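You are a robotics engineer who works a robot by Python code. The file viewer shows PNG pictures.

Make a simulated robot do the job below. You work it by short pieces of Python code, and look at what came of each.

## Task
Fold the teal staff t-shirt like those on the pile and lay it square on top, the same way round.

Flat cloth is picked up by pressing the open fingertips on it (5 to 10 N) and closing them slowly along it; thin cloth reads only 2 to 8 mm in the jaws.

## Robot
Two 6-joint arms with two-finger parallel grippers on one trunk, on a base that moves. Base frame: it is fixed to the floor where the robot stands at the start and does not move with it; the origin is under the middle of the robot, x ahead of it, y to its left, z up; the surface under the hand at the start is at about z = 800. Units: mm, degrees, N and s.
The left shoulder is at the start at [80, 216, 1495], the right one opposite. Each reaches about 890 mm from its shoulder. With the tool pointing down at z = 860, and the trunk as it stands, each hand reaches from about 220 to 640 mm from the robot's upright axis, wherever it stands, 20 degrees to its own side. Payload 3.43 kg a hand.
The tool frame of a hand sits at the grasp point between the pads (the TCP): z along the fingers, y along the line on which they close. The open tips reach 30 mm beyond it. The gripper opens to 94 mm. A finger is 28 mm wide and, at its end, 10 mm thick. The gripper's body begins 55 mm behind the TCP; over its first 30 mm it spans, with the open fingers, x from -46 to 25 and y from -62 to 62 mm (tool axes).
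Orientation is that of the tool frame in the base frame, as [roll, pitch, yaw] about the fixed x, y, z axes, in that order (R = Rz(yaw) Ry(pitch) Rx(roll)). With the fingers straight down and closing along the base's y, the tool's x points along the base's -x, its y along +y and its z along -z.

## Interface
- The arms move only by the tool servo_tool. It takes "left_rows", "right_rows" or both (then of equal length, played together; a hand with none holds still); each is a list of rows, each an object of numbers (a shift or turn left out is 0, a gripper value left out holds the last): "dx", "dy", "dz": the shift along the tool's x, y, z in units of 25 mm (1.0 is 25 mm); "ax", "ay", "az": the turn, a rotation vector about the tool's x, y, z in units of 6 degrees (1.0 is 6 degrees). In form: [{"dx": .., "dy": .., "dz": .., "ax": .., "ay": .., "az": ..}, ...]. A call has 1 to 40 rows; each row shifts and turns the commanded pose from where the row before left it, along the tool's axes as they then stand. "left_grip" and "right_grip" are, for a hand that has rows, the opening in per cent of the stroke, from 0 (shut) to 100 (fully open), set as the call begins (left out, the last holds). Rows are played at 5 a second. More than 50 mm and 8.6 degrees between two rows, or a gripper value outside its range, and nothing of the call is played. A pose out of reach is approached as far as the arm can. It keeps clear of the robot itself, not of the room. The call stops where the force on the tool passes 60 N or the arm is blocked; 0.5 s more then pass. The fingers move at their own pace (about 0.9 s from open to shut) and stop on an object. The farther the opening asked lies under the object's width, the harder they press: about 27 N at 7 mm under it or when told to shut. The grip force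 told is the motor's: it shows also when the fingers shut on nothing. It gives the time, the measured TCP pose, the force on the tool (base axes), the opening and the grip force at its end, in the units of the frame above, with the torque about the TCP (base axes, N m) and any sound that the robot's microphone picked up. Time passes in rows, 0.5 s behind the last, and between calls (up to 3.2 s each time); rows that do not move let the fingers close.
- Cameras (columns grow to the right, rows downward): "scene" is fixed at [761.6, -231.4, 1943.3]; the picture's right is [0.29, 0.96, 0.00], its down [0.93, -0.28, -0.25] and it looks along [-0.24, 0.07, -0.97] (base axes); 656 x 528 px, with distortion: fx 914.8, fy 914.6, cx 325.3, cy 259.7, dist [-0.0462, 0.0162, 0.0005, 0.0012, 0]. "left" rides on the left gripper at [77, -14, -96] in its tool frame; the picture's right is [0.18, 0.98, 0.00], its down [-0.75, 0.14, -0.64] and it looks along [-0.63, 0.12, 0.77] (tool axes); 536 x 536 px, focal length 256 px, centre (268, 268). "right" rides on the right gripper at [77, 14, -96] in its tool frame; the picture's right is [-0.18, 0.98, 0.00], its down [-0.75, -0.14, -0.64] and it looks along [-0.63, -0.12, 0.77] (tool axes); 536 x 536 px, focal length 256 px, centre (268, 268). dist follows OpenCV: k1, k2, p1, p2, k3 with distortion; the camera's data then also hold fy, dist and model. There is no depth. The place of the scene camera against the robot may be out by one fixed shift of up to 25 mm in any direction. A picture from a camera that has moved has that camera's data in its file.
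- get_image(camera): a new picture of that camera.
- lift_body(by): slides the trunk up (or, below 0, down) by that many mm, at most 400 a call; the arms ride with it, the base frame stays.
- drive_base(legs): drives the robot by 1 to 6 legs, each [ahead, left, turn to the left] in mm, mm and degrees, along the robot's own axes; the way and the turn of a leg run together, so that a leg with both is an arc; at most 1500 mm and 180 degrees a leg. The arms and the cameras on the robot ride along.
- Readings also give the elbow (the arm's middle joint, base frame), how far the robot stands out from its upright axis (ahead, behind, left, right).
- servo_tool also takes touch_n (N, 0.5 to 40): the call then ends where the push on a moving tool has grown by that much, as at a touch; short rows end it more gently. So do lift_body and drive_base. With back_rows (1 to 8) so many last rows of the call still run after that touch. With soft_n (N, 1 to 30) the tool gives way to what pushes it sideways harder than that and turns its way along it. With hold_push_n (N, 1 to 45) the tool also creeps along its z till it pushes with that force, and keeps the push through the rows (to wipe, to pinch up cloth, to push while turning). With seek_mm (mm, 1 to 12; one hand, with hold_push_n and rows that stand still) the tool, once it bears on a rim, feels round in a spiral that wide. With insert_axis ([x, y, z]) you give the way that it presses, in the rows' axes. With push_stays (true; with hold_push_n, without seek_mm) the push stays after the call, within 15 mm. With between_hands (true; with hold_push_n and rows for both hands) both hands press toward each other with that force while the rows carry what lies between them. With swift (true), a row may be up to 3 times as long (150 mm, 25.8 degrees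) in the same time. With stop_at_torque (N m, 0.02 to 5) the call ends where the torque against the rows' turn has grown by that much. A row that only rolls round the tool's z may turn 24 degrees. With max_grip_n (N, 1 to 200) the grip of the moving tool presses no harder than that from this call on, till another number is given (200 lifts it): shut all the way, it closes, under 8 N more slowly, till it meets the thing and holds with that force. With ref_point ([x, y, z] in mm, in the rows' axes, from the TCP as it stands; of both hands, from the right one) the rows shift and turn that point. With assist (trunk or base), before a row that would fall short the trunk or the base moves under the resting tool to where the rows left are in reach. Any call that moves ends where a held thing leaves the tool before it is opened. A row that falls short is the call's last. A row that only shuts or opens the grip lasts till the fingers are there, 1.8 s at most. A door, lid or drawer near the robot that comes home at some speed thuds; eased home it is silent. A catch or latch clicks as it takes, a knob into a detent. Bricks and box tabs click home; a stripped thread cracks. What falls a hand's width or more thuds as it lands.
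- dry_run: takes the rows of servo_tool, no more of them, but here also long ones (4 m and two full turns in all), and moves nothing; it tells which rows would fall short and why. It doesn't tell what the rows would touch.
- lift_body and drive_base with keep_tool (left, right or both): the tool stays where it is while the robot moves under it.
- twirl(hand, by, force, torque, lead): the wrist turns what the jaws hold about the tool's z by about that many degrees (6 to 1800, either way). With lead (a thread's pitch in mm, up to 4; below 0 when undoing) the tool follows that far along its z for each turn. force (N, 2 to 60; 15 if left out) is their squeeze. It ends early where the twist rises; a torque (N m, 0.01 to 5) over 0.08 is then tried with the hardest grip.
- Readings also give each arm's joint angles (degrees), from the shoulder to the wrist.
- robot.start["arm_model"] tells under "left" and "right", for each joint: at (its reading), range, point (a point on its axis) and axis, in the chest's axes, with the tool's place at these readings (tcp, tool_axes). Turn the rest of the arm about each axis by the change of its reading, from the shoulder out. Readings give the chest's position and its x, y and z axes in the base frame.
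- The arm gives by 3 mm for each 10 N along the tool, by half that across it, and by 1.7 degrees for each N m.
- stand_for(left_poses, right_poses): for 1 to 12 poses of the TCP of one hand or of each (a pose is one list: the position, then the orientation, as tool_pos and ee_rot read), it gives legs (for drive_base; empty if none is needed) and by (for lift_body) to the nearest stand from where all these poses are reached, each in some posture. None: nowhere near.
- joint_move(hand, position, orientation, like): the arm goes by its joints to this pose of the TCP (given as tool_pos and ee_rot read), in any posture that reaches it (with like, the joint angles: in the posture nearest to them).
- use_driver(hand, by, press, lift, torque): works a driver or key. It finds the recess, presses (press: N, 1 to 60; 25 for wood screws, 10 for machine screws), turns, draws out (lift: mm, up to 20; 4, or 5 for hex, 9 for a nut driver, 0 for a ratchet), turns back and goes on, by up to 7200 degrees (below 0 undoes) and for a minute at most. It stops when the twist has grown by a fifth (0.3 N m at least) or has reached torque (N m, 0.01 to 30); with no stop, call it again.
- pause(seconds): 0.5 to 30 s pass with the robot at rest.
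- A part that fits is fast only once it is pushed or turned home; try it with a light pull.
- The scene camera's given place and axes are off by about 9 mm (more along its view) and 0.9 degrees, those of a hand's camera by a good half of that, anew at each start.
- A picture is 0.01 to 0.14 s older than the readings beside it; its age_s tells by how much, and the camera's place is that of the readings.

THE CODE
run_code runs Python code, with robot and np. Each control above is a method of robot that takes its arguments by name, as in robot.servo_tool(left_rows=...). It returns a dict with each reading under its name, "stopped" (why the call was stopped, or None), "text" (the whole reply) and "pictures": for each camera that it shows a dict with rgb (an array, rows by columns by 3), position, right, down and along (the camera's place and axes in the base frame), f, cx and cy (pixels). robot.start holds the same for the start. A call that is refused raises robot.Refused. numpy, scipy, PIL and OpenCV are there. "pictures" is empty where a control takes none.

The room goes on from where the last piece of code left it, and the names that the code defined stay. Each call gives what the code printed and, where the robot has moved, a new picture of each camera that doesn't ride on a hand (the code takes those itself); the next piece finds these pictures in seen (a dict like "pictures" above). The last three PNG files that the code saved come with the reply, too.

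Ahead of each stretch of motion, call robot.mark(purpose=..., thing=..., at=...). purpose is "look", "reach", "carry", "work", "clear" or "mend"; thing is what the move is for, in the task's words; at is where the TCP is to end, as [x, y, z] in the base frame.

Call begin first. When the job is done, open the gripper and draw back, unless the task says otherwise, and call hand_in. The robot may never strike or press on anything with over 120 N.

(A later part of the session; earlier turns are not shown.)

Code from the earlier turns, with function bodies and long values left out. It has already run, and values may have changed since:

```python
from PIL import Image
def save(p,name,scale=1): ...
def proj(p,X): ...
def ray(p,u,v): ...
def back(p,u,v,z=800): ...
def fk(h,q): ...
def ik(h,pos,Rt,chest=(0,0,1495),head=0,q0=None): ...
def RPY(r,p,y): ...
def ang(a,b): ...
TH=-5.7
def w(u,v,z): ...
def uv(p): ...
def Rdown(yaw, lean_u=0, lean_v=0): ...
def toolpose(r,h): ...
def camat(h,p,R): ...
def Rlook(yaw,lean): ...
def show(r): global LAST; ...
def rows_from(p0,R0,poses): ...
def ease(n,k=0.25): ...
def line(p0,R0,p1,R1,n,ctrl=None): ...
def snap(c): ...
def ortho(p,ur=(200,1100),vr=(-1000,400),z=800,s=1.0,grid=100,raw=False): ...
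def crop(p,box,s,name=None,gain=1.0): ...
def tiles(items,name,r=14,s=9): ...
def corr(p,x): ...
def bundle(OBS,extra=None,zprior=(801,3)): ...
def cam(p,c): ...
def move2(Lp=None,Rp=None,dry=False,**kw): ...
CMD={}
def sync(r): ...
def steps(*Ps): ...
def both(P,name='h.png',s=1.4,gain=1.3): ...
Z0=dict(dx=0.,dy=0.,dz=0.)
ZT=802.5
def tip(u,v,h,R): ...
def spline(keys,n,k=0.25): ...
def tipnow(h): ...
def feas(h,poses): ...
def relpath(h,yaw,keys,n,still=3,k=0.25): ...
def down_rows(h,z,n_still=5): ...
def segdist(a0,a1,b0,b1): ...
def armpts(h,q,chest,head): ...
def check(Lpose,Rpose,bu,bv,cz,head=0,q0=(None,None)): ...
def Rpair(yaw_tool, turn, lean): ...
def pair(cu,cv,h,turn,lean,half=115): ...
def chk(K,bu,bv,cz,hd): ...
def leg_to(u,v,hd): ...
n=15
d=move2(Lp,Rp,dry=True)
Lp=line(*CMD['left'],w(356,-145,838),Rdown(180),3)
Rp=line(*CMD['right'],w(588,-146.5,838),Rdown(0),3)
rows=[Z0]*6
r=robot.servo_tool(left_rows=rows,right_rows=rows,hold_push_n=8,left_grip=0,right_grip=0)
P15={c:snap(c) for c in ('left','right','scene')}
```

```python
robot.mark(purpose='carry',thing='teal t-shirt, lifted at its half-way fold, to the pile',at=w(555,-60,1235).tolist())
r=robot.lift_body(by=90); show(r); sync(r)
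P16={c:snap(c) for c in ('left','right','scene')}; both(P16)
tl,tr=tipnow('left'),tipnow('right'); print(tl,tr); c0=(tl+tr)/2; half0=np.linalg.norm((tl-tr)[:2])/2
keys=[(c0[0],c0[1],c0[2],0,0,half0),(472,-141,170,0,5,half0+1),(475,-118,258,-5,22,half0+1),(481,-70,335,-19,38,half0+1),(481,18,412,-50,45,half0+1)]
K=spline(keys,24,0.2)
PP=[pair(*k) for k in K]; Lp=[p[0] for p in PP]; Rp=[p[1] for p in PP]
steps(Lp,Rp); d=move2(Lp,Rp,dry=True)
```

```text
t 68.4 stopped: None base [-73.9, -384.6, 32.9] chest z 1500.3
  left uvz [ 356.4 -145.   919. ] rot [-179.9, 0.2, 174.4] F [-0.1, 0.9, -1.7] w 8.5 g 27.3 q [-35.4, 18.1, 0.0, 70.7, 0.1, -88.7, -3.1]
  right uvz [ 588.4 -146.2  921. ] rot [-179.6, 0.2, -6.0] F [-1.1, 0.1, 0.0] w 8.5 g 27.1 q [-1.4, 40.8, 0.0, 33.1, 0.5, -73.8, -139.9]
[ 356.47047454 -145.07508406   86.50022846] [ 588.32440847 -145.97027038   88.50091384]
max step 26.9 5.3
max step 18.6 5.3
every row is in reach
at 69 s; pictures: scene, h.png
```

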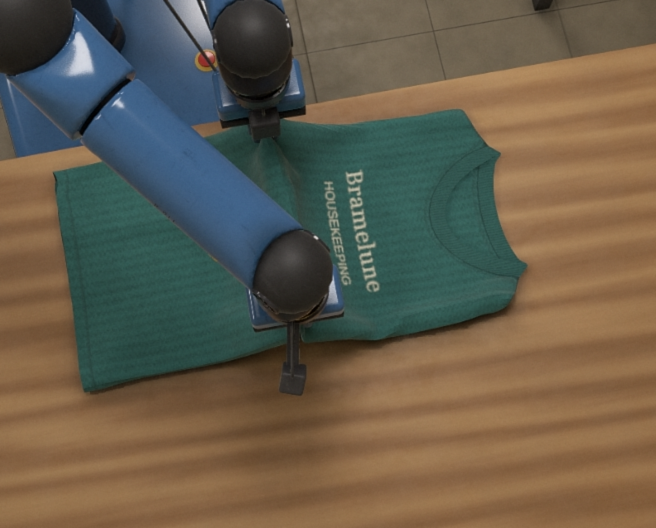

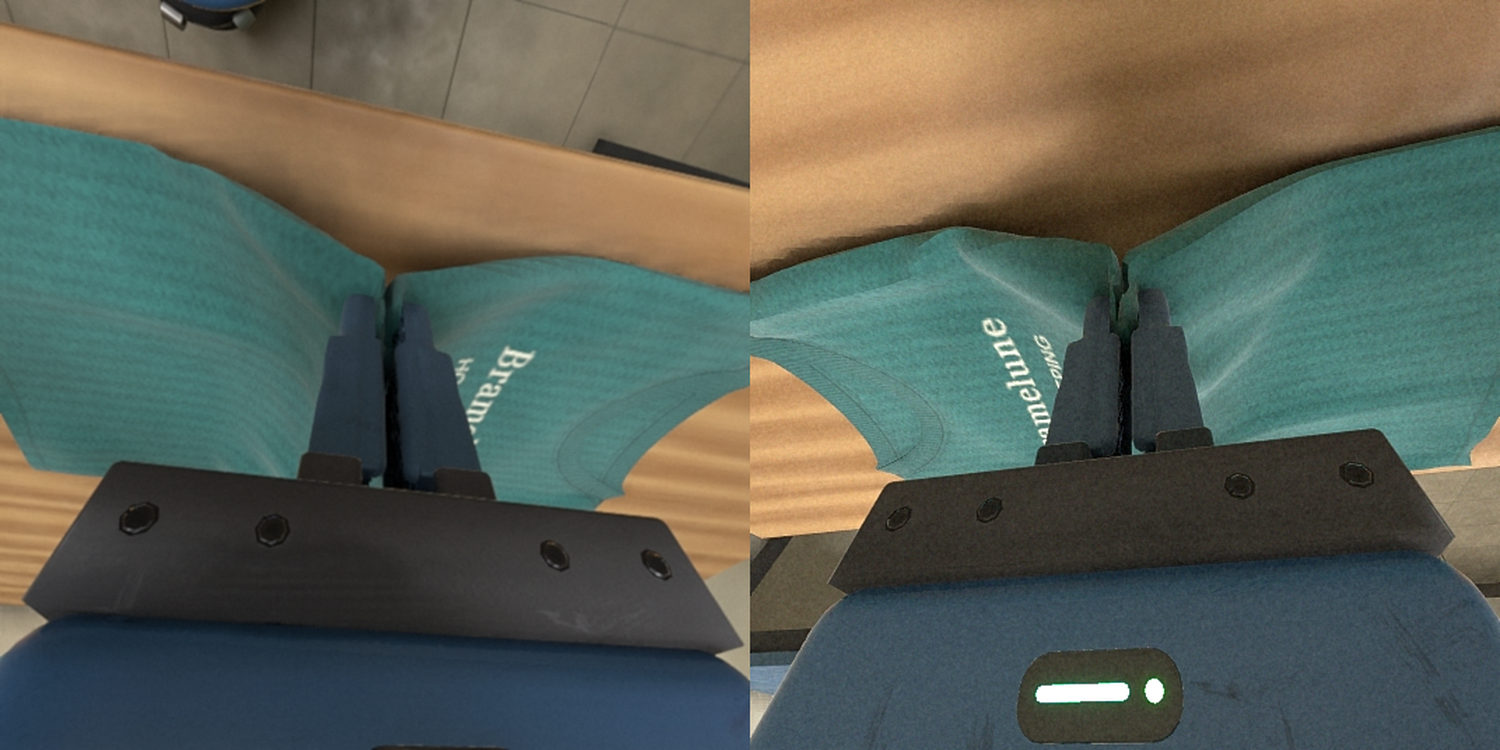

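```python
r=move2(Lp,Rp)
P17={c:snap(c) for c in ('left','right','scene')}; both(P17)
print(tipnow('left'),tipnow('right'))
```

```text
t 74.5 stopped: None base [-73.8, -384.5, 32.9] chest z 1500.3
  left uvz [ 390.6   95.  1235.8] rot [135.3, 0.1, 124.2] F [0.5, 1.1, -3.7] w 7.9 g 26.5 q [-14.6, 23.0, 0.0, 112.6, -11.0, -91.9, -78.8]
  right uvz [ 539.1  -82.9 1235.4] rot [-135.1, -0.3, -55.4] F [-3.0, -0.5, 0.9] w 8.2 g 27.1 q [-12.5, 23.0, 0.0, 112.3, -7.8, -90.9, -82.7]
   ["left joints allow a turn about the tool's z of: [90.0, -250.0]", "right joints allow a turn about the tool's z of: [250.0, -90.0]"]
[406.81198252 108.47100395 411.97604826] [555.31818    -69.25520866 411.65009616]
at 77 s; pictures: scene, h.png
```

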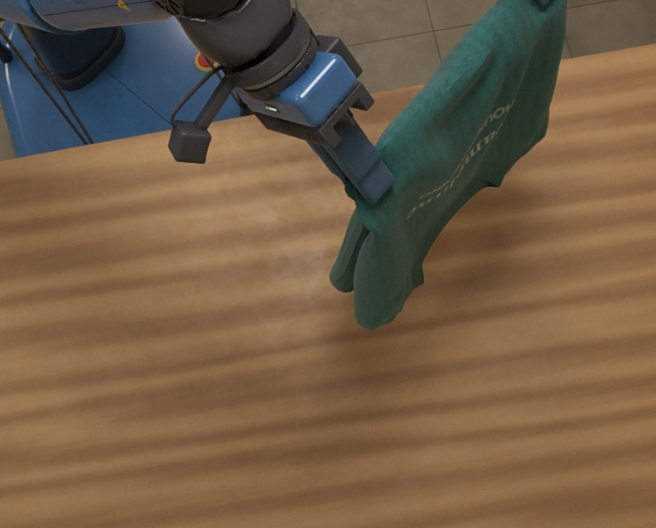

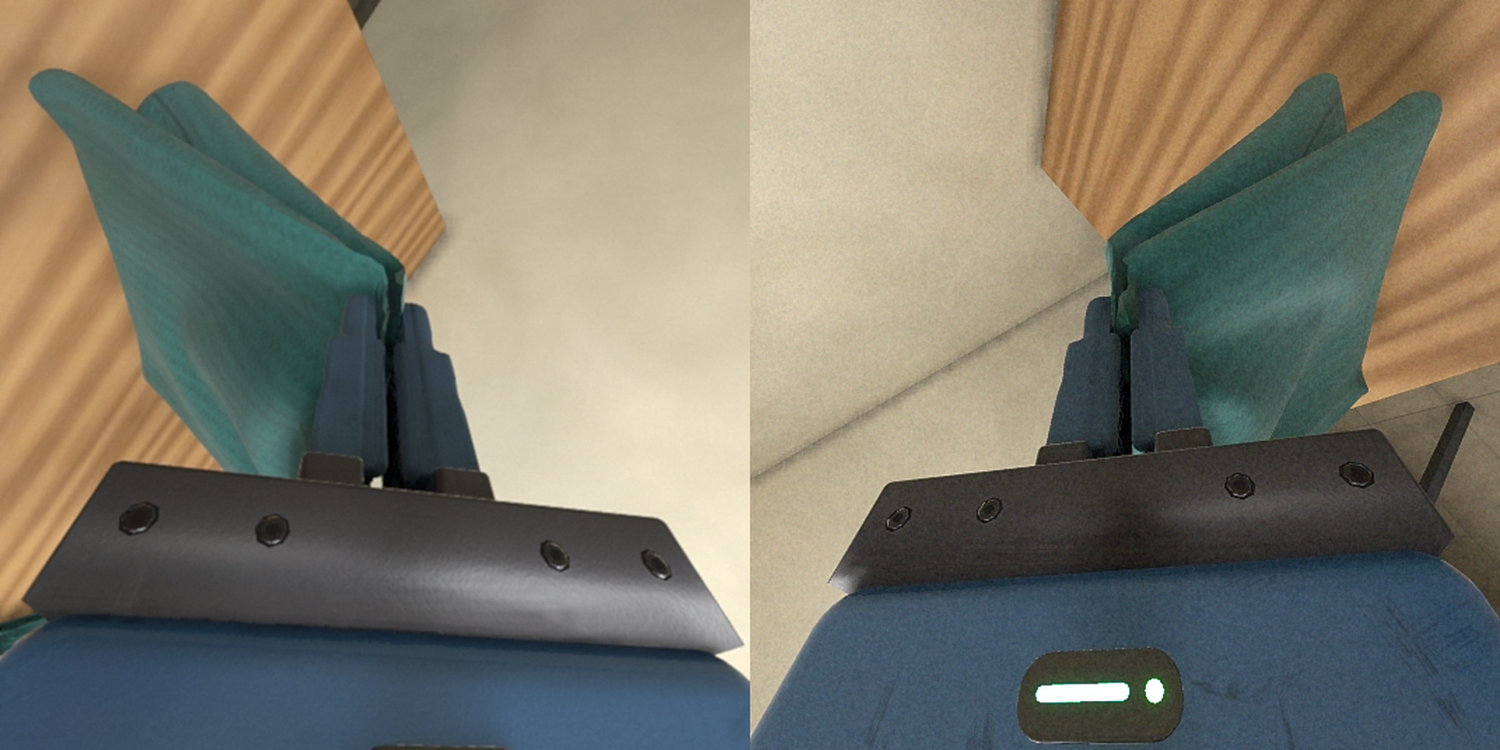

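```python
cs=cam(P17['scene'],'scene'); cl=cam(P17['left'],'left'); cr=cam(P17['right'],'right')
tl,tr=tipnow('left'),tipnow('right'); c0=(tl+tr)/2; e1=(tl-tr)[:2]/np.linalg.norm((tl-tr)[:2]); e0=np.array([e1[1],-e1[0]])
def loc(X): q=uv(X); return np.array([(q[:2]-c0[:2])@e0,(q[:2]-c0[:2])@e1,q[2]-ZT-c0[2]]).round()
def tri(obs):
    A=np.zeros((3,3)); b=np.zeros(3)
    for p,u,v in obs:
        d=ray(p,u,v); d/=np.linalg.norm(d); M=np.eye(3)-np.outer(d,d); A+=M; b+=M@p['position']
    return np.linalg.solve(A,b)
for nme,px,dz in [('collar R corner',(372,329),-290),('hem R corner',(341,290),-300),('tipR',(423,283),-327),('tipL',(498,186),-327),('collar L corner',(545,140),-290)]:
    print(nme,loc(back(cs,*px,z=ZT+c0[2]+dz)))
for nme,c,px,dz in [('L hem corner',cl,(30,50),-300),('L collar corner',cl,(128,58),-290),('R hem corner',cr,(484,66),-300),('R collar corner',cr,(411,52),-290),('L cam far hem',cl,(103,268),-300),('R cam far hem',cr,(441,279),-300)]:
    print(nme,loc(back(c,*px,z=ZT+c0[2]+dz)))
print(loc(tri([(cs,372,329),(cr,411,52)])),loc(tri([(cs,341,290),(cr,484,66)])))
crop(P17['scene'],(300,0,600,350),3,'a.png',1.7)
Image.fromarray(np.hstack([crop(P17['left'],(10,30,310,350),2.6,gain=1.7),crop(P17['right'],(230,30,530,350),2.6,gain=1.9)])).save('z.png')
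```

```text
collar R corner [  55. -156. -290.]
hem R corner [  -1. -142. -300.]
tipR [  64.  -70. -327.]
tipL [  60.   81. -327.]
collar L corner [  71.  147. -290.]
L hem corner [ -32.  151. -300.]
L collar corner [  52.  157. -290.]
R hem corner [ -18. -145. -300.]
R collar corner [  52. -166. -290.]
L cam far hem [ -25. -122. -300.]
R cam far hem [ -43.  138. -300.]
[  54. -161. -292.] [  -7. -136. -348.]
at 77 s; pictures: a.png, z.png
```

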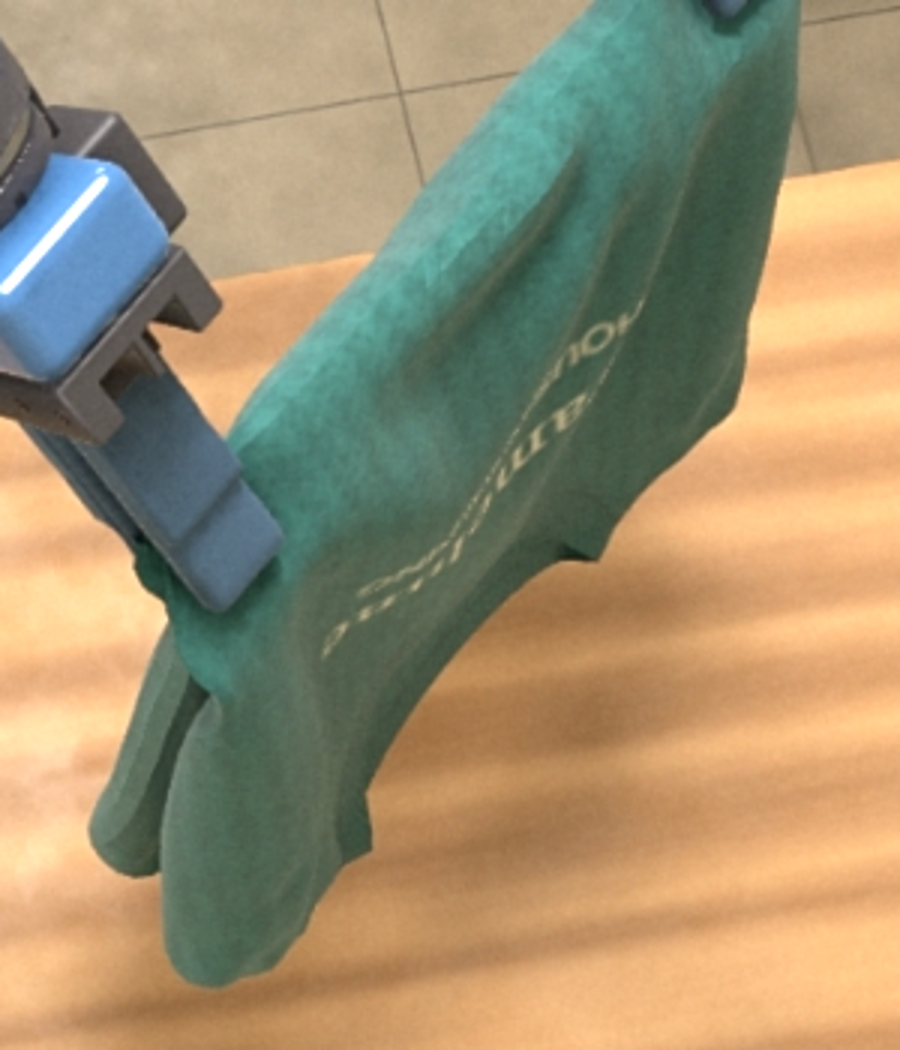

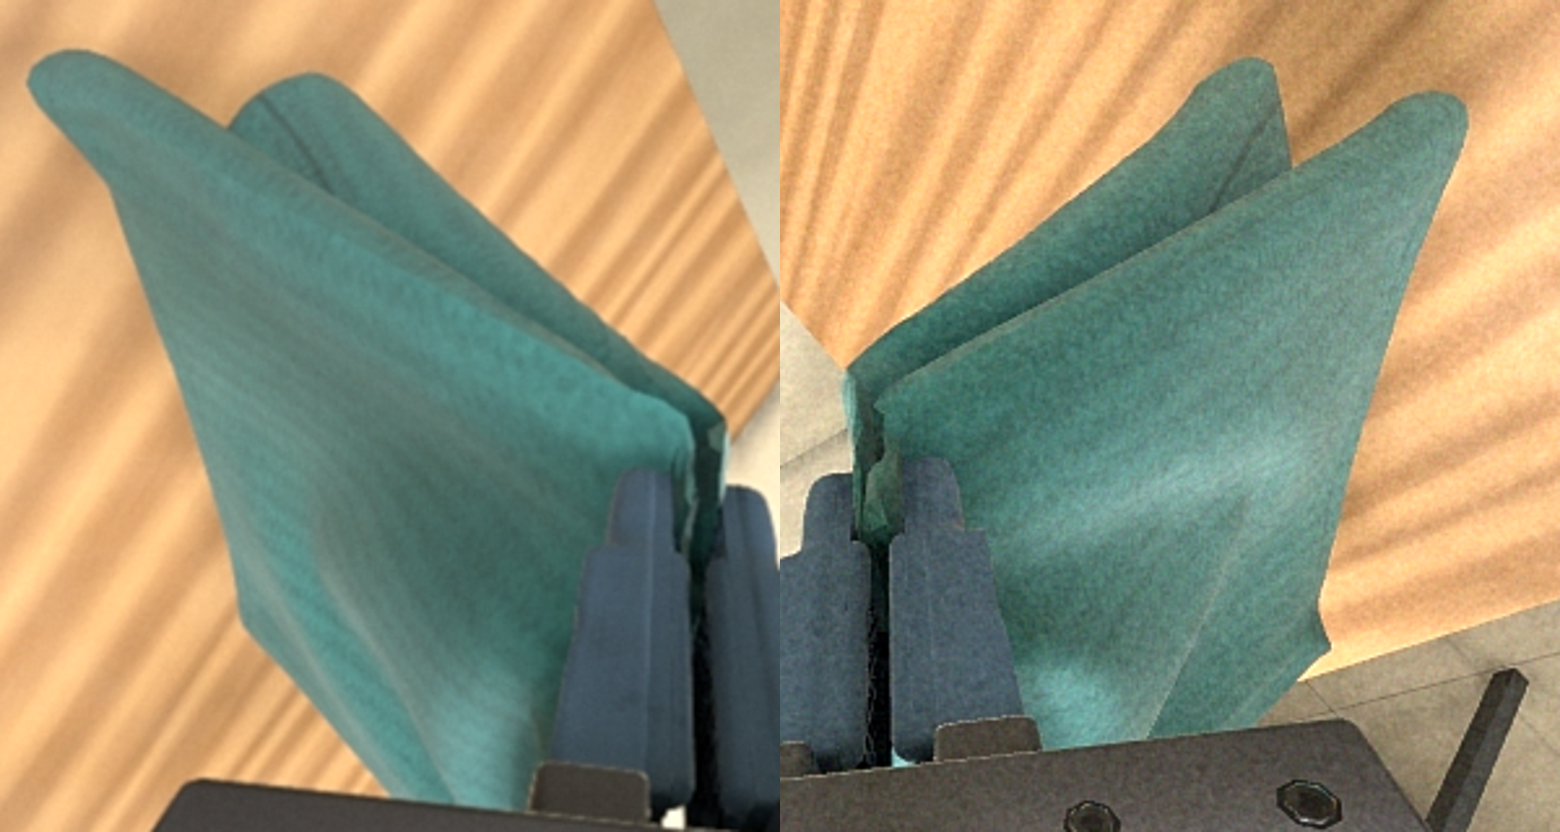

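```python
leg=leg_to(18,-826,1.3); leg[2]*=1.03; print(leg)
robot.mark(purpose='carry',thing='teal t-shirt to the pile',at=w(660,-925,1235).tolist())
r=robot.drive_base(legs=[leg]); show(r); sync(r)
print(uv([*r['robot x, y, heading'][:2],0]),r['robot x, y, heading'][2]-TH)
P18={c:snap(c) for c in ('left','right')}; both(P18)
print(tipnow('left'),tipnow('right'))
a=ortho(cam(P18['left'],'left'),ur=(480,1100),vr=(-1100,-550),z=845,s=1.3,grid=50); b=ortho(cam(P18['right'],'right'),ur=(480,1100),vr=(-1100,-550),z=845,s=1.3,grid=50)
Image.fromarray(np.hstack([a,b])).save('o.png')
```

```text
[-100.50152320891563, -435.7244839531942, -38.419]
t 80.9 stopped: None base [-70.2, -830.2, -6.3] chest z 1500.3
  left uvz [ 649.2 -731.5 1235.9] rot [135.2, 0.1, 85.0] F [3.2, 0.7, -2.7] w 7.7 g 25.5 q [-14.6, 22.9, 0.0, 112.6, -11.0, -91.8, -78.8]
  right uvz [ 652.  -962.6 1235.4] rot [-135.0, -0.2, -94.6] F [-1.3, -0.3, 0.9] w 8.0 g 26.7 q [-12.6, 23.0, 0.0, 112.3, -7.9, -90.8, -82.6]
[  12.60235523 -833.06738061    0.        ] -0.5999999999999996
[ 670.30423054 -731.32091585  412.11291033] [ 673.23983302 -962.26693529  411.6869258 ]
at 82 s; pictures: scene, h.png, o.png
```

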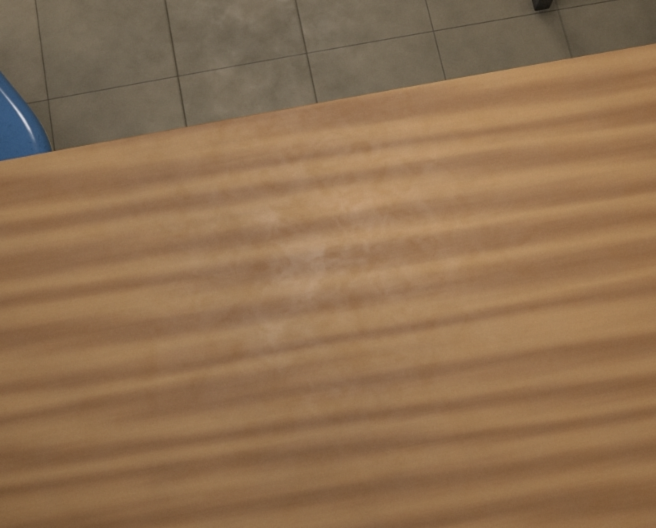

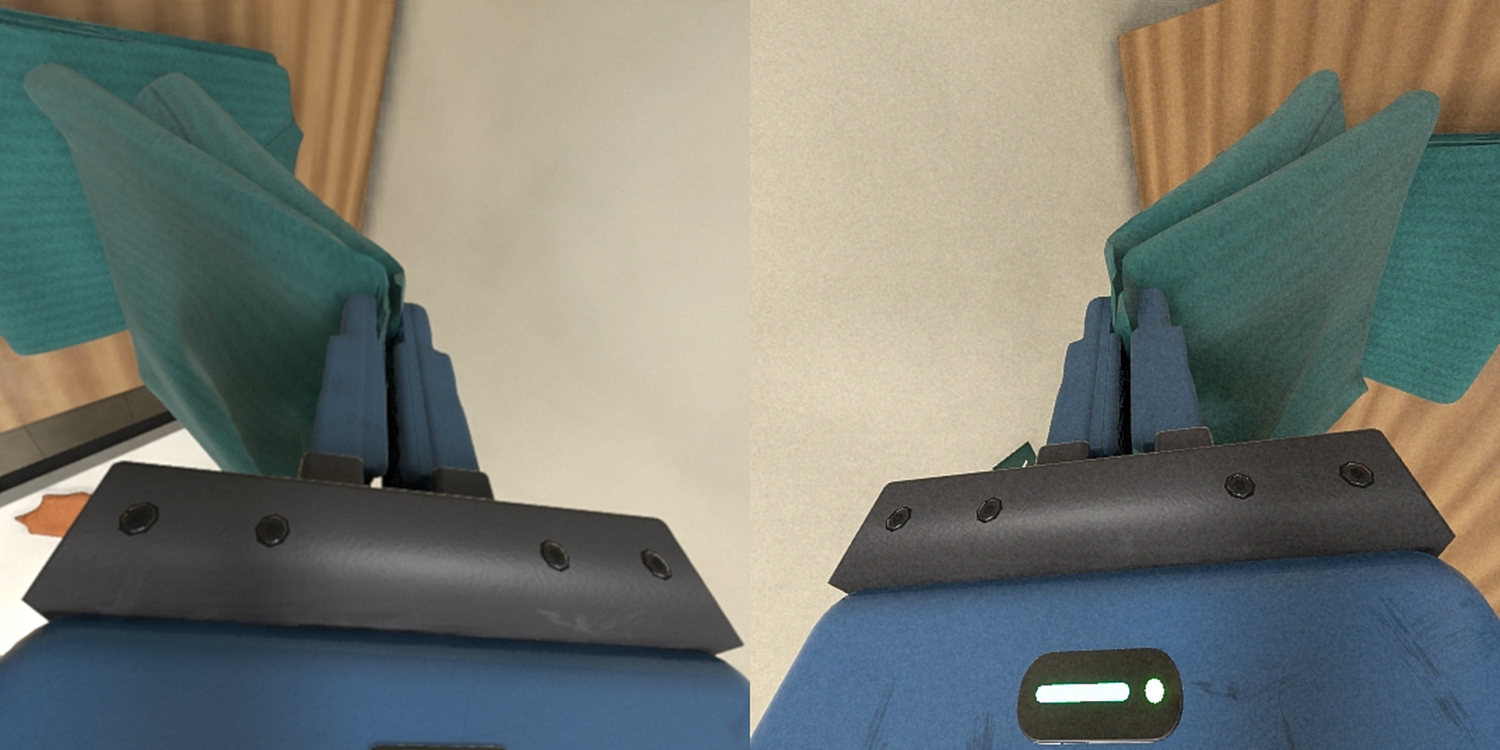

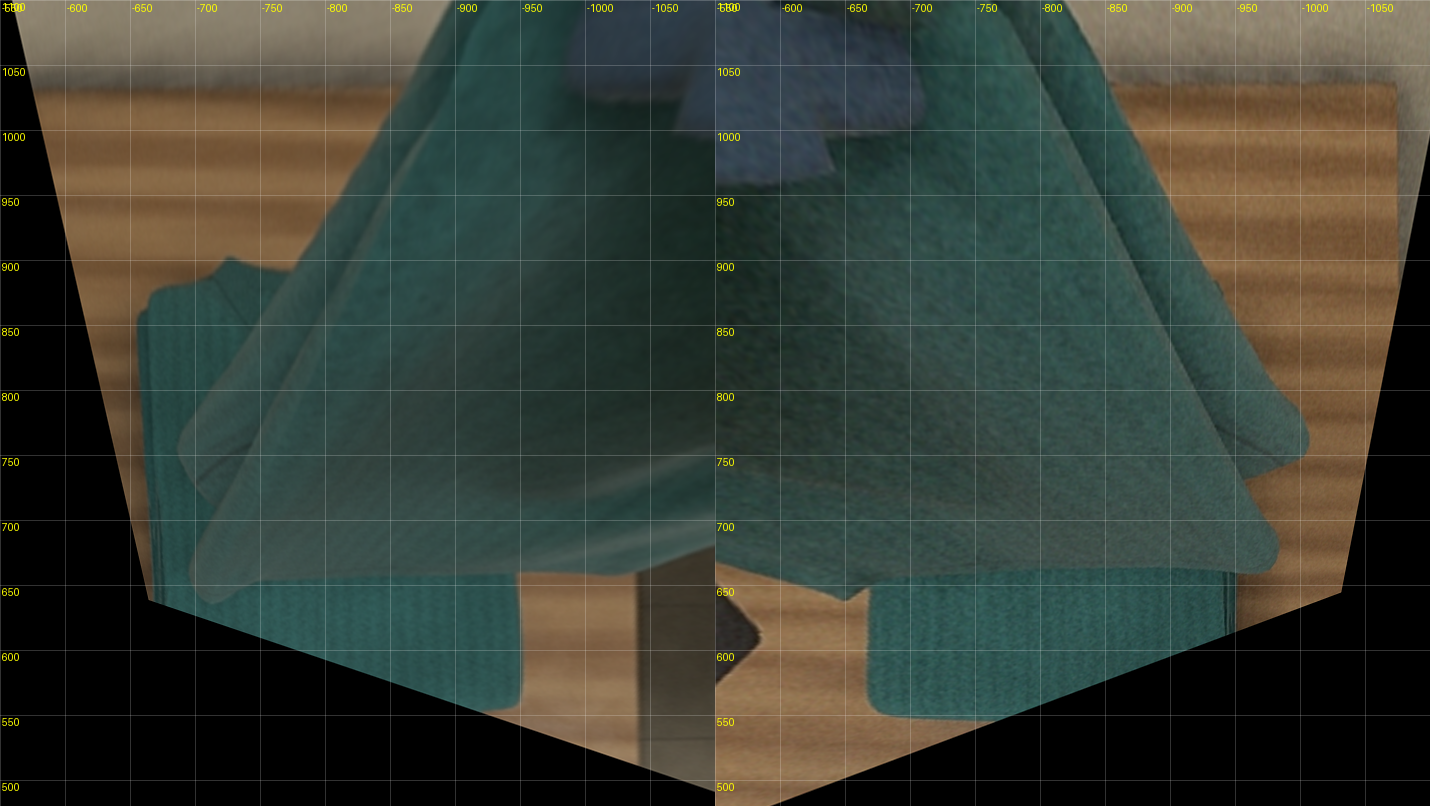

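```python
tl,tr=tipnow('left'),tipnow('right'); c0=(tl+tr)/2; HALF=116.5
turn0=np.degrees(np.arctan2(*(tr-tl)[[1,0]])); print(turn0)
K=spline([(c0[0],c0[1],c0[2],turn0,45,115.5),(800,-818,412,-88.9,53,HALF),(932,-805,412,-88.7,60,HALF)],14,0.35)
PP=[pair(*k) for k in K]; Lp=[p[0] for p in PP]; Rp=[p[1] for p in PP]
steps(Lp,Rp); d=move2(Lp,Rp,dry=True)
LAY=[(932,-805,356,-88.7,60),(912,-805.4,343,-88.7,60),(868,-806.4,333,-88.7,59),(800,-808,289,-88.7,58),(700,-810,194,-88.7,56),(579,-813,76,-88.7,54)]
# dry run of the lay-down as it will stand after the trunk has sunk by 56
PP2=[pair(k[0],k[1],k[2]+56,k[3],k[4],HALF) for k in LAY]
move2(Lp+[p[0] for p in PP2],Rp+[p[1] for p in PP2],dry=True)
if 'every row is in reach' in d['text']:
    robot.mark(purpose='carry',thing='teal t-shirt to the far edge of the pile',at=w(906,-921,1175).tolist())
    r=move2(Lp,Rp)
    r=robot.lift_body(by=-56); show(r); sync(r)
    P19={c:snap(c) for c in ('left','right')}; both(P19)
    print(tipnow('left'),tipnow('right'))
```

```text
-89.27174075190142
max step 25.3 1.6
max step 25.5 1.6
every row is in reach
every row is in reach
t 86.1 stopped: None base [-70.2, -830.1, -6.3] chest z 1500.3
  left uvz [ 903.6 -687.3 1228.9] rot [120.3, -0.1, 85.5] F [3.1, 0.0, -4.9] w 7.6 g 25.8 q [-5.8, 54.1, 0.0, 45.2, -10.4, -40.3, -78.3]
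  right uvz [ 908.6 -920.3 1229.4] rot [-120.5, -0.1, -94.4] F [-3.2, 0.4, 1.5] w 7.9 g 26.2 q [-11.8, 60.6, 0.0, 32.3, -15.2, -34.6, -72.5]
   ["left joints allow a turn about the tool's z of: [90.0, -250.0]", "right joints allow a turn about the tool's z of: [240.0, -100.0]"]
t 87.7 stopped: None base [-70.1, -830.1, -6.3] chest z 1444.6
  left uvz [ 903.6 -687.4 1174. ] rot [120.0, 0.0, 85.6] F [3.7, -0.3, -3.7] w 7.6 g 24.8 q [-5.9, 54.0, 0.0, 45.4, -10.4, -40.0, -78.1]
  right uvz [ 908.3 -919.8 1173.6] rot [-120.2, -0.3, -94.3] F [-2.0, 1.3, 0.6] w 7.9 g 26.8 q [-11.9, 60.4, 0.0, 32.5, -15.5, -34.4, -72.3]
[ 929.61937034 -686.85978576  356.5       ] [ 934.27109365 -919.27658569  356.00960846]
at 89 s; pictures: scene, h.png
```

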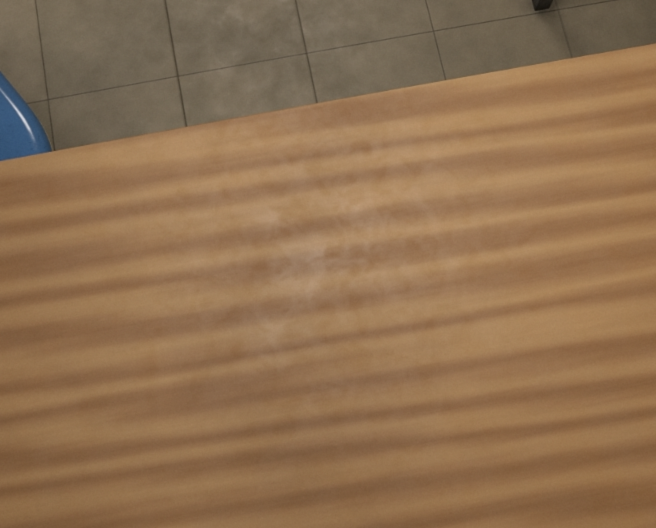

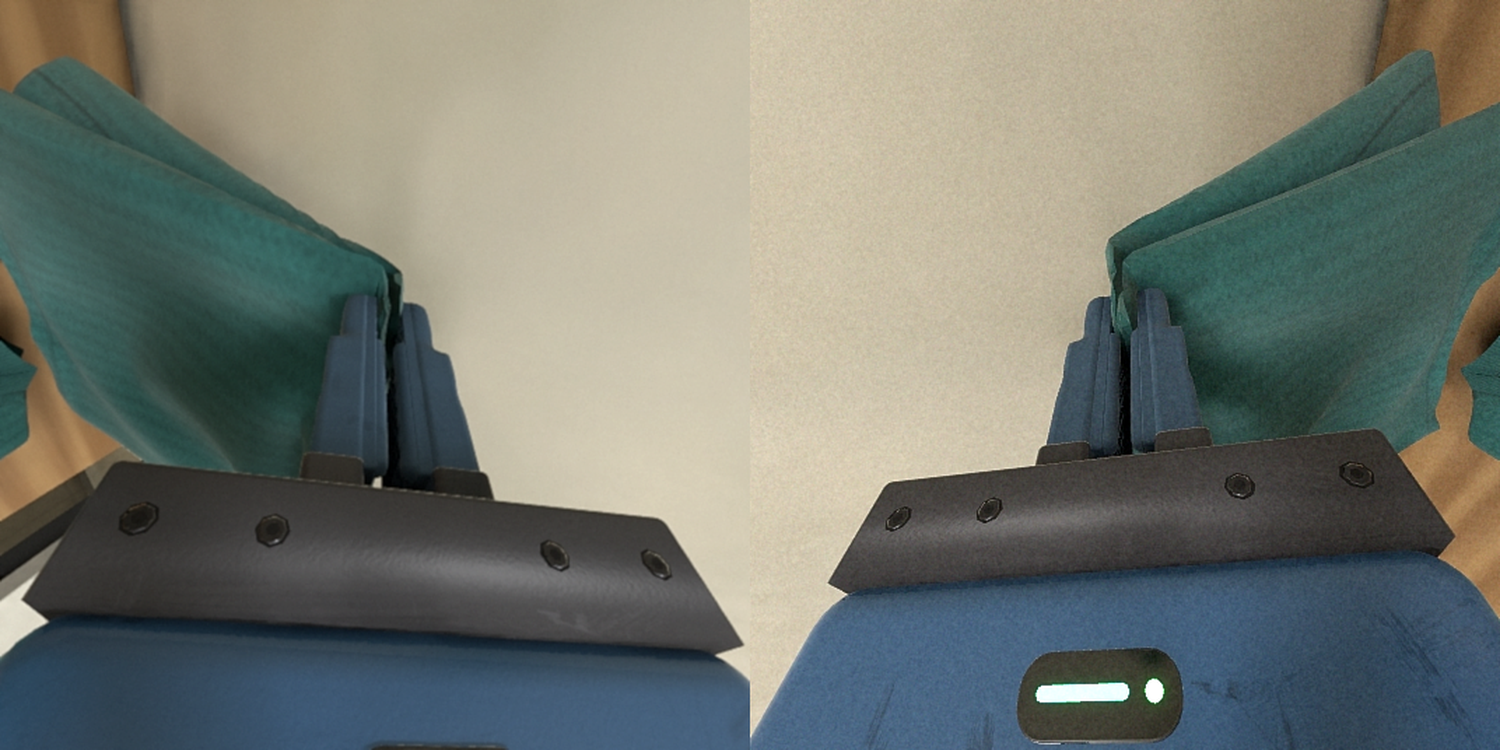

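```python
cl=cam(P19['left'],'left'); cr=cam(P19['right'],'right')
for nme,c,px in [('L far hem',cl,(48,292)),('L hem mid',cl,(21,232)),('L pile tip',cl,(26,263)),('R far hem',cr,(493,306)),('R hem mid',cr,(498,255)),('R pile tip',cr,(508,265))]:
    print(nme,[uv(back(c,*px,z=z)).round().tolist() for z in (835,850,865,880)])
Image.fromarray(np.hstack([crop(P19['left'],(0,150,160,380),4,gain=1.7),crop(P19['right'],(376,150,536,380),4,gain=1.9)])).save('z.png')
cl7=cam(P18['left'],'left'); cr7=cam(P18['right'],'right')
print(uv(tri([(cl7,25,48),(cr7,441,279)])),uv(tri([(cl7,103,270),(cr7,488,70)])))
```

```text
L far hem [[920.0, -941.0, 835.0], [916.0, -927.0, 850.0], [912.0, -914.0, 865.0], [907.0, -901.0, 880.0]]
L hem mid [[921.0, -836.0, 835.0], [917.0, -827.0, 850.0], [913.0, -818.0, 865.0], [908.0, -809.0, 880.0]]
L pile tip [[912.0, -880.0, 835.0], [908.0, -870.0, 850.0], [904.0, -859.0, 865.0], [900.0, -848.0, 880.0]]
R far hem [[895.0, -645.0, 835.0], [892.0, -660.0, 850.0], [889.0, -674.0, 865.0], [885.0, -688.0, 880.0]]
R hem mid [[919.0, -731.0, 835.0], [915.0, -742.0, 850.0], [911.0, -752.0, 865.0], [907.0, -763.0, 880.0]]
R pile tip [[904.0, -723.0, 835.0], [901.0, -734.0, 850.0], [897.0, -745.0, 865.0], [894.0, -756.0, 880.0]]
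[ 634.21842218 -694.02413837  899.70753305] [ 653.51795245 -984.00644941  898.10926762]
at 89 s; pictures: z.png
```

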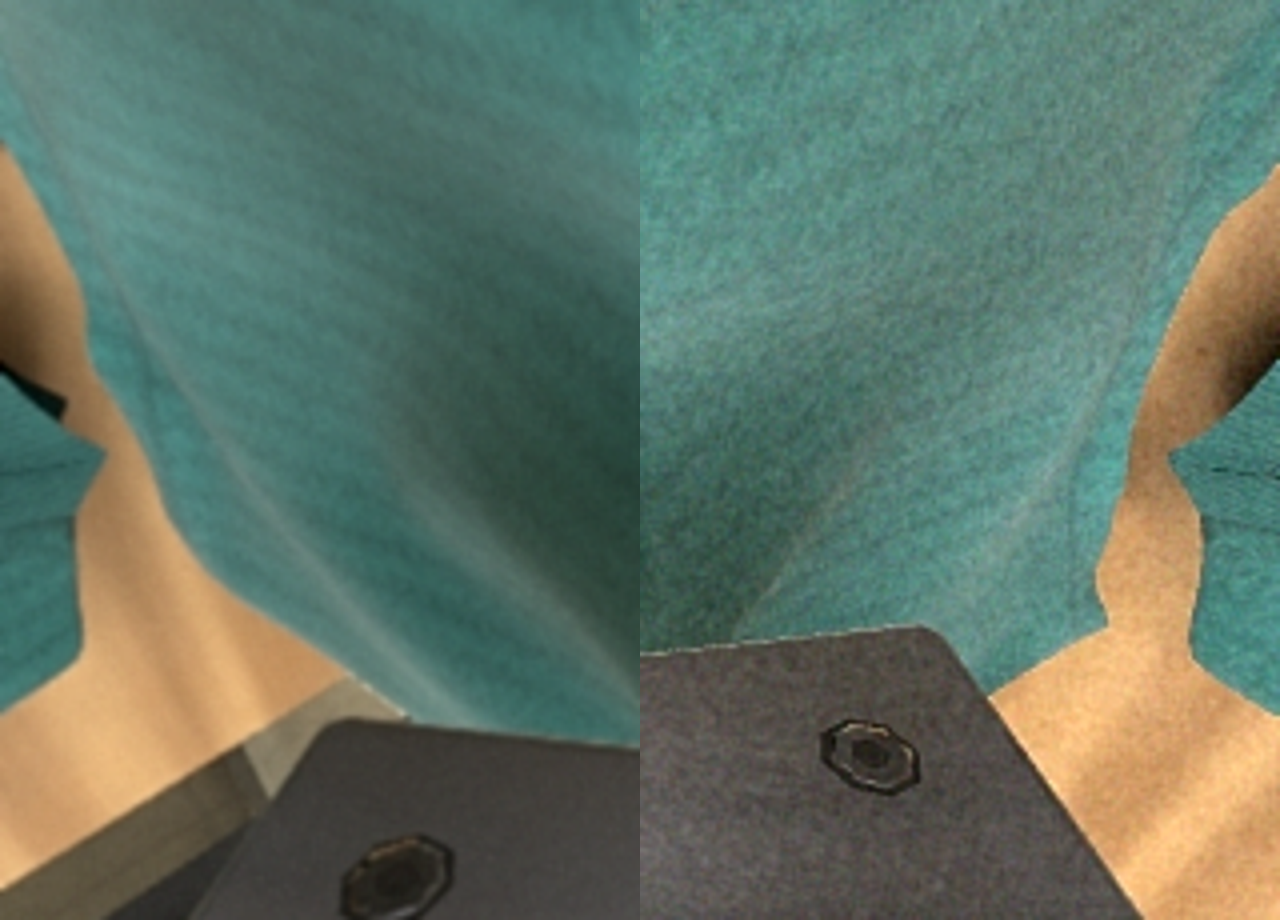

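```python
tl,tr=tipnow('left'),tipnow('right'); c0=(tl+tr)/2
LAY=[(c0[0],c0[1],c0[2],-88.8,60),(915,-805.5,344,-88.7,60),(868,-807,328,-88.7,59),(800,-808.5,283,-88.7,58),(700,-810,192,-88.7,56),(581,-812,77,-88.7,54)]
K=spline(LAY,28,0.2)
PP=[pair(*k,HALF) for k in K]; Lp=[p[0] for p in PP]; Rp=[p[1] for p in PP]
steps(Lp,Rp); d=move2(Lp,Rp,dry=True)
if 'every row is in reach' in d['text']:
    robot.mark(purpose='carry',thing='teal t-shirt, laid on the pile',at=Rp[-1][0].tolist())
    r=move2(Lp,Rp)
    P20={c:snap(c) for c in ('left','right')}; both(P20)
    print(tipnow('left'),tipnow('right'))
    a=ortho(cam(P20['left'],'left'),ur=(480,1000),vr=(-1050,-570),z=865,s=1.5,grid=50); b=ortho(cam(P20['right'],'right'),ur=(480,1000),vr=(-1050,-570),z=865,s=1.5,grid=50)
    Image.fromarray(np.hstack([a,b])).save('o.png')
```

```text
max step 19.3 0.5
max step 19.3 0.5
every row is in reach
t 95.6 stopped: None base [-70.2, -830.1, -6.3] chest z 1444.6
  left uvz [ 553.5 -696.7  896.6] rot [125.8, 0.0, 85.4] F [2.4, -0.3, -3.2] w 7.6 g 25.1 q [-14.7, -7.5, 0.0, 92.7, -24.0, -34.4, -60.0]
  right uvz [ 560.1 -928.6  895.6] rot [-125.5, 0.2, -94.4] F [-1.5, 0.7, 1.5] w 7.9 g 26.7 q [-22.0, -4.0, 0.0, 88.8, -28.5, -35.4, -54.0]
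   ["left joints allow a turn about the tool's z of: [110.0, -230.0]", "right joints allow a turn about the tool's z of: [220.0, -110.0]"]
[ 577.85722974 -696.20107544   76.55126975] [ 584.50977198 -927.94792212   75.67901746]
at 96 s; pictures: scene, h.png, o.png
```

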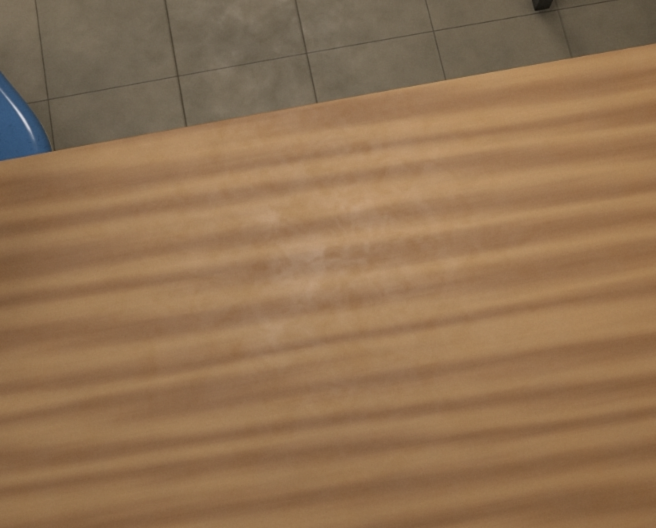

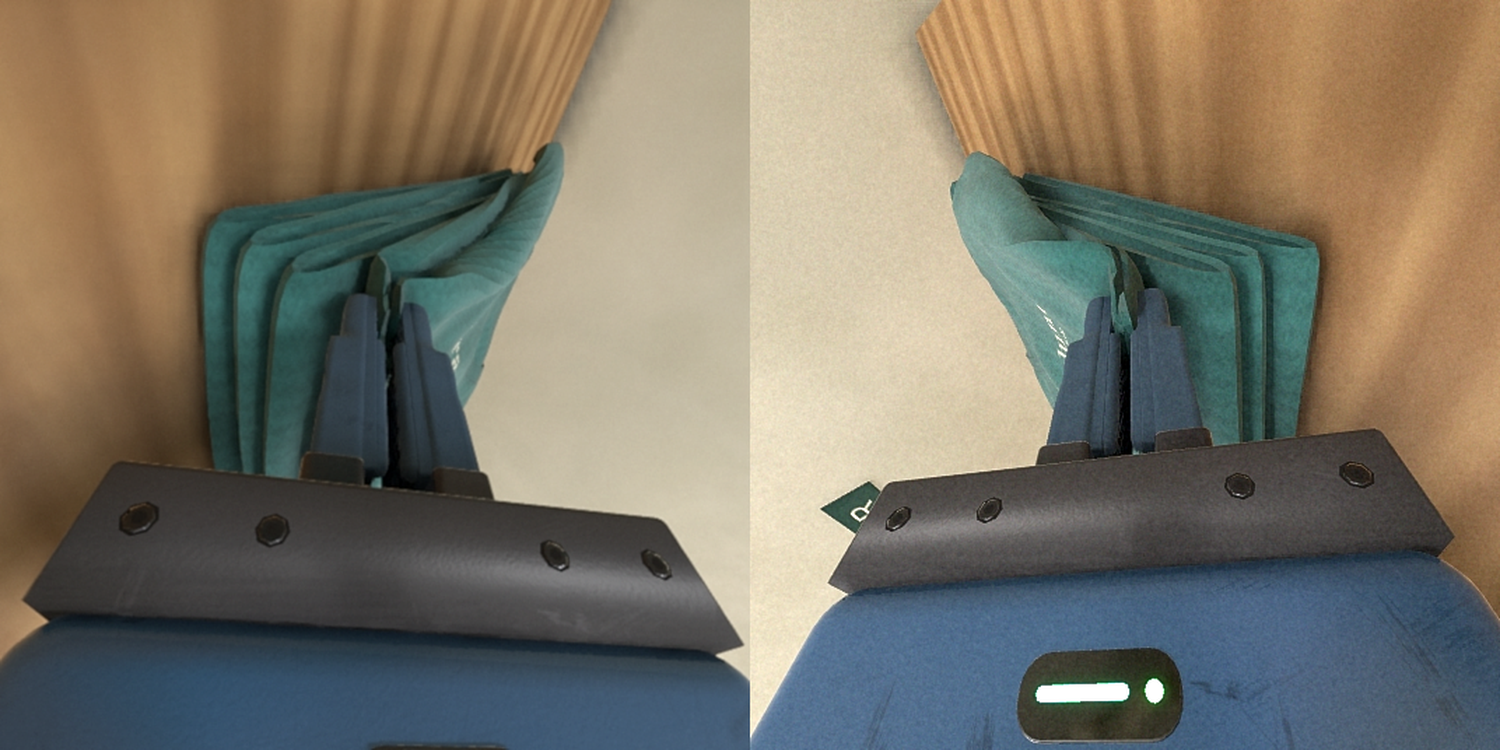

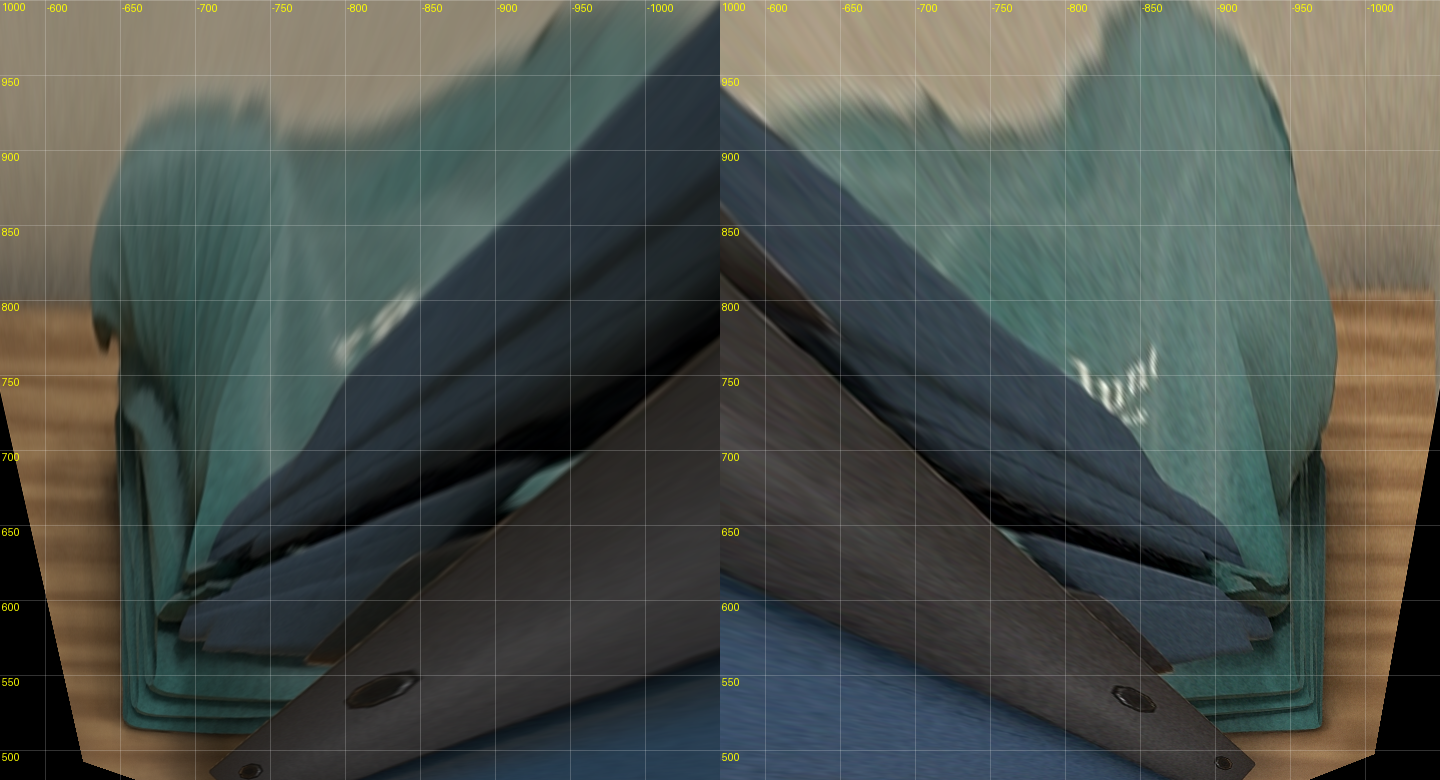

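```python
crop(P20['left'],(130,90,420,320),4.5,'a.png',1.7); crop(P20['right'],(130,90,420,320),4.5,'b.png',1.8)
cl=cam(P20['left'],'left'); cr=cam(P20['right'],'right')
print(uv(cl['position']),uv(cr['position']))
def atu(c,px,u):
    d=uv(ray(c,*px)); o=uv(c['position']); return (o+d*(u-o[0])/d[0]).round()
for nme,c,px in [('L loop out',cl,(394,101)),('L loop top',cl,(403,110)),('L loop low',cl,(381,112)),('L hem',cl,(366,124)),('L pile far',cl,(364,121)),('R loop out',cr,(160,109)),('R loop top',cr,(143,135)),('R loop low',cr,(190,124)),('R pile far',cr,(197,124))]:
    print(nme,[atu(c,px,u).tolist() for u in (820,860,890)])
```

```text
[ 469.08358888 -624.1686856   938.15376569] [  471.63206846 -1008.63425527   941.99732881]
L loop out [[820.0, -630.0, 860.0], [860.0, -631.0, 851.0], [890.0, -632.0, 845.0]]
L loop top [[820.0, -636.0, 873.0], [860.0, -637.0, 866.0], [890.0, -638.0, 860.0]]
L loop low [[820.0, -643.0, 852.0], [860.0, -645.0, 842.0], [890.0, -647.0, 834.0]]
L hem [[820.0, -658.0, 840.0], [860.0, -662.0, 829.0], [890.0, -665.0, 821.0]]
L pile far [[820.0, -656.0, 837.0], [860.0, -660.0, 825.0], [890.0, -662.0, 817.0]]
R loop out [[820.0, -976.0, 854.0], [860.0, -972.0, 844.0], [890.0, -969.0, 836.0]]
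R loop top [[820.0, -957.0, 883.0], [860.0, -951.0, 877.0], [890.0, -947.0, 872.0]]
R loop low [[820.0, -953.0, 826.0], [860.0, -946.0, 813.0], [890.0, -942.0, 803.0]]
R pile far [[820.0, -951.0, 817.0], [860.0, -944.0, 803.0], [890.0, -939.0, 792.0]]
at 96 s; pictures: a.png, b.png
```

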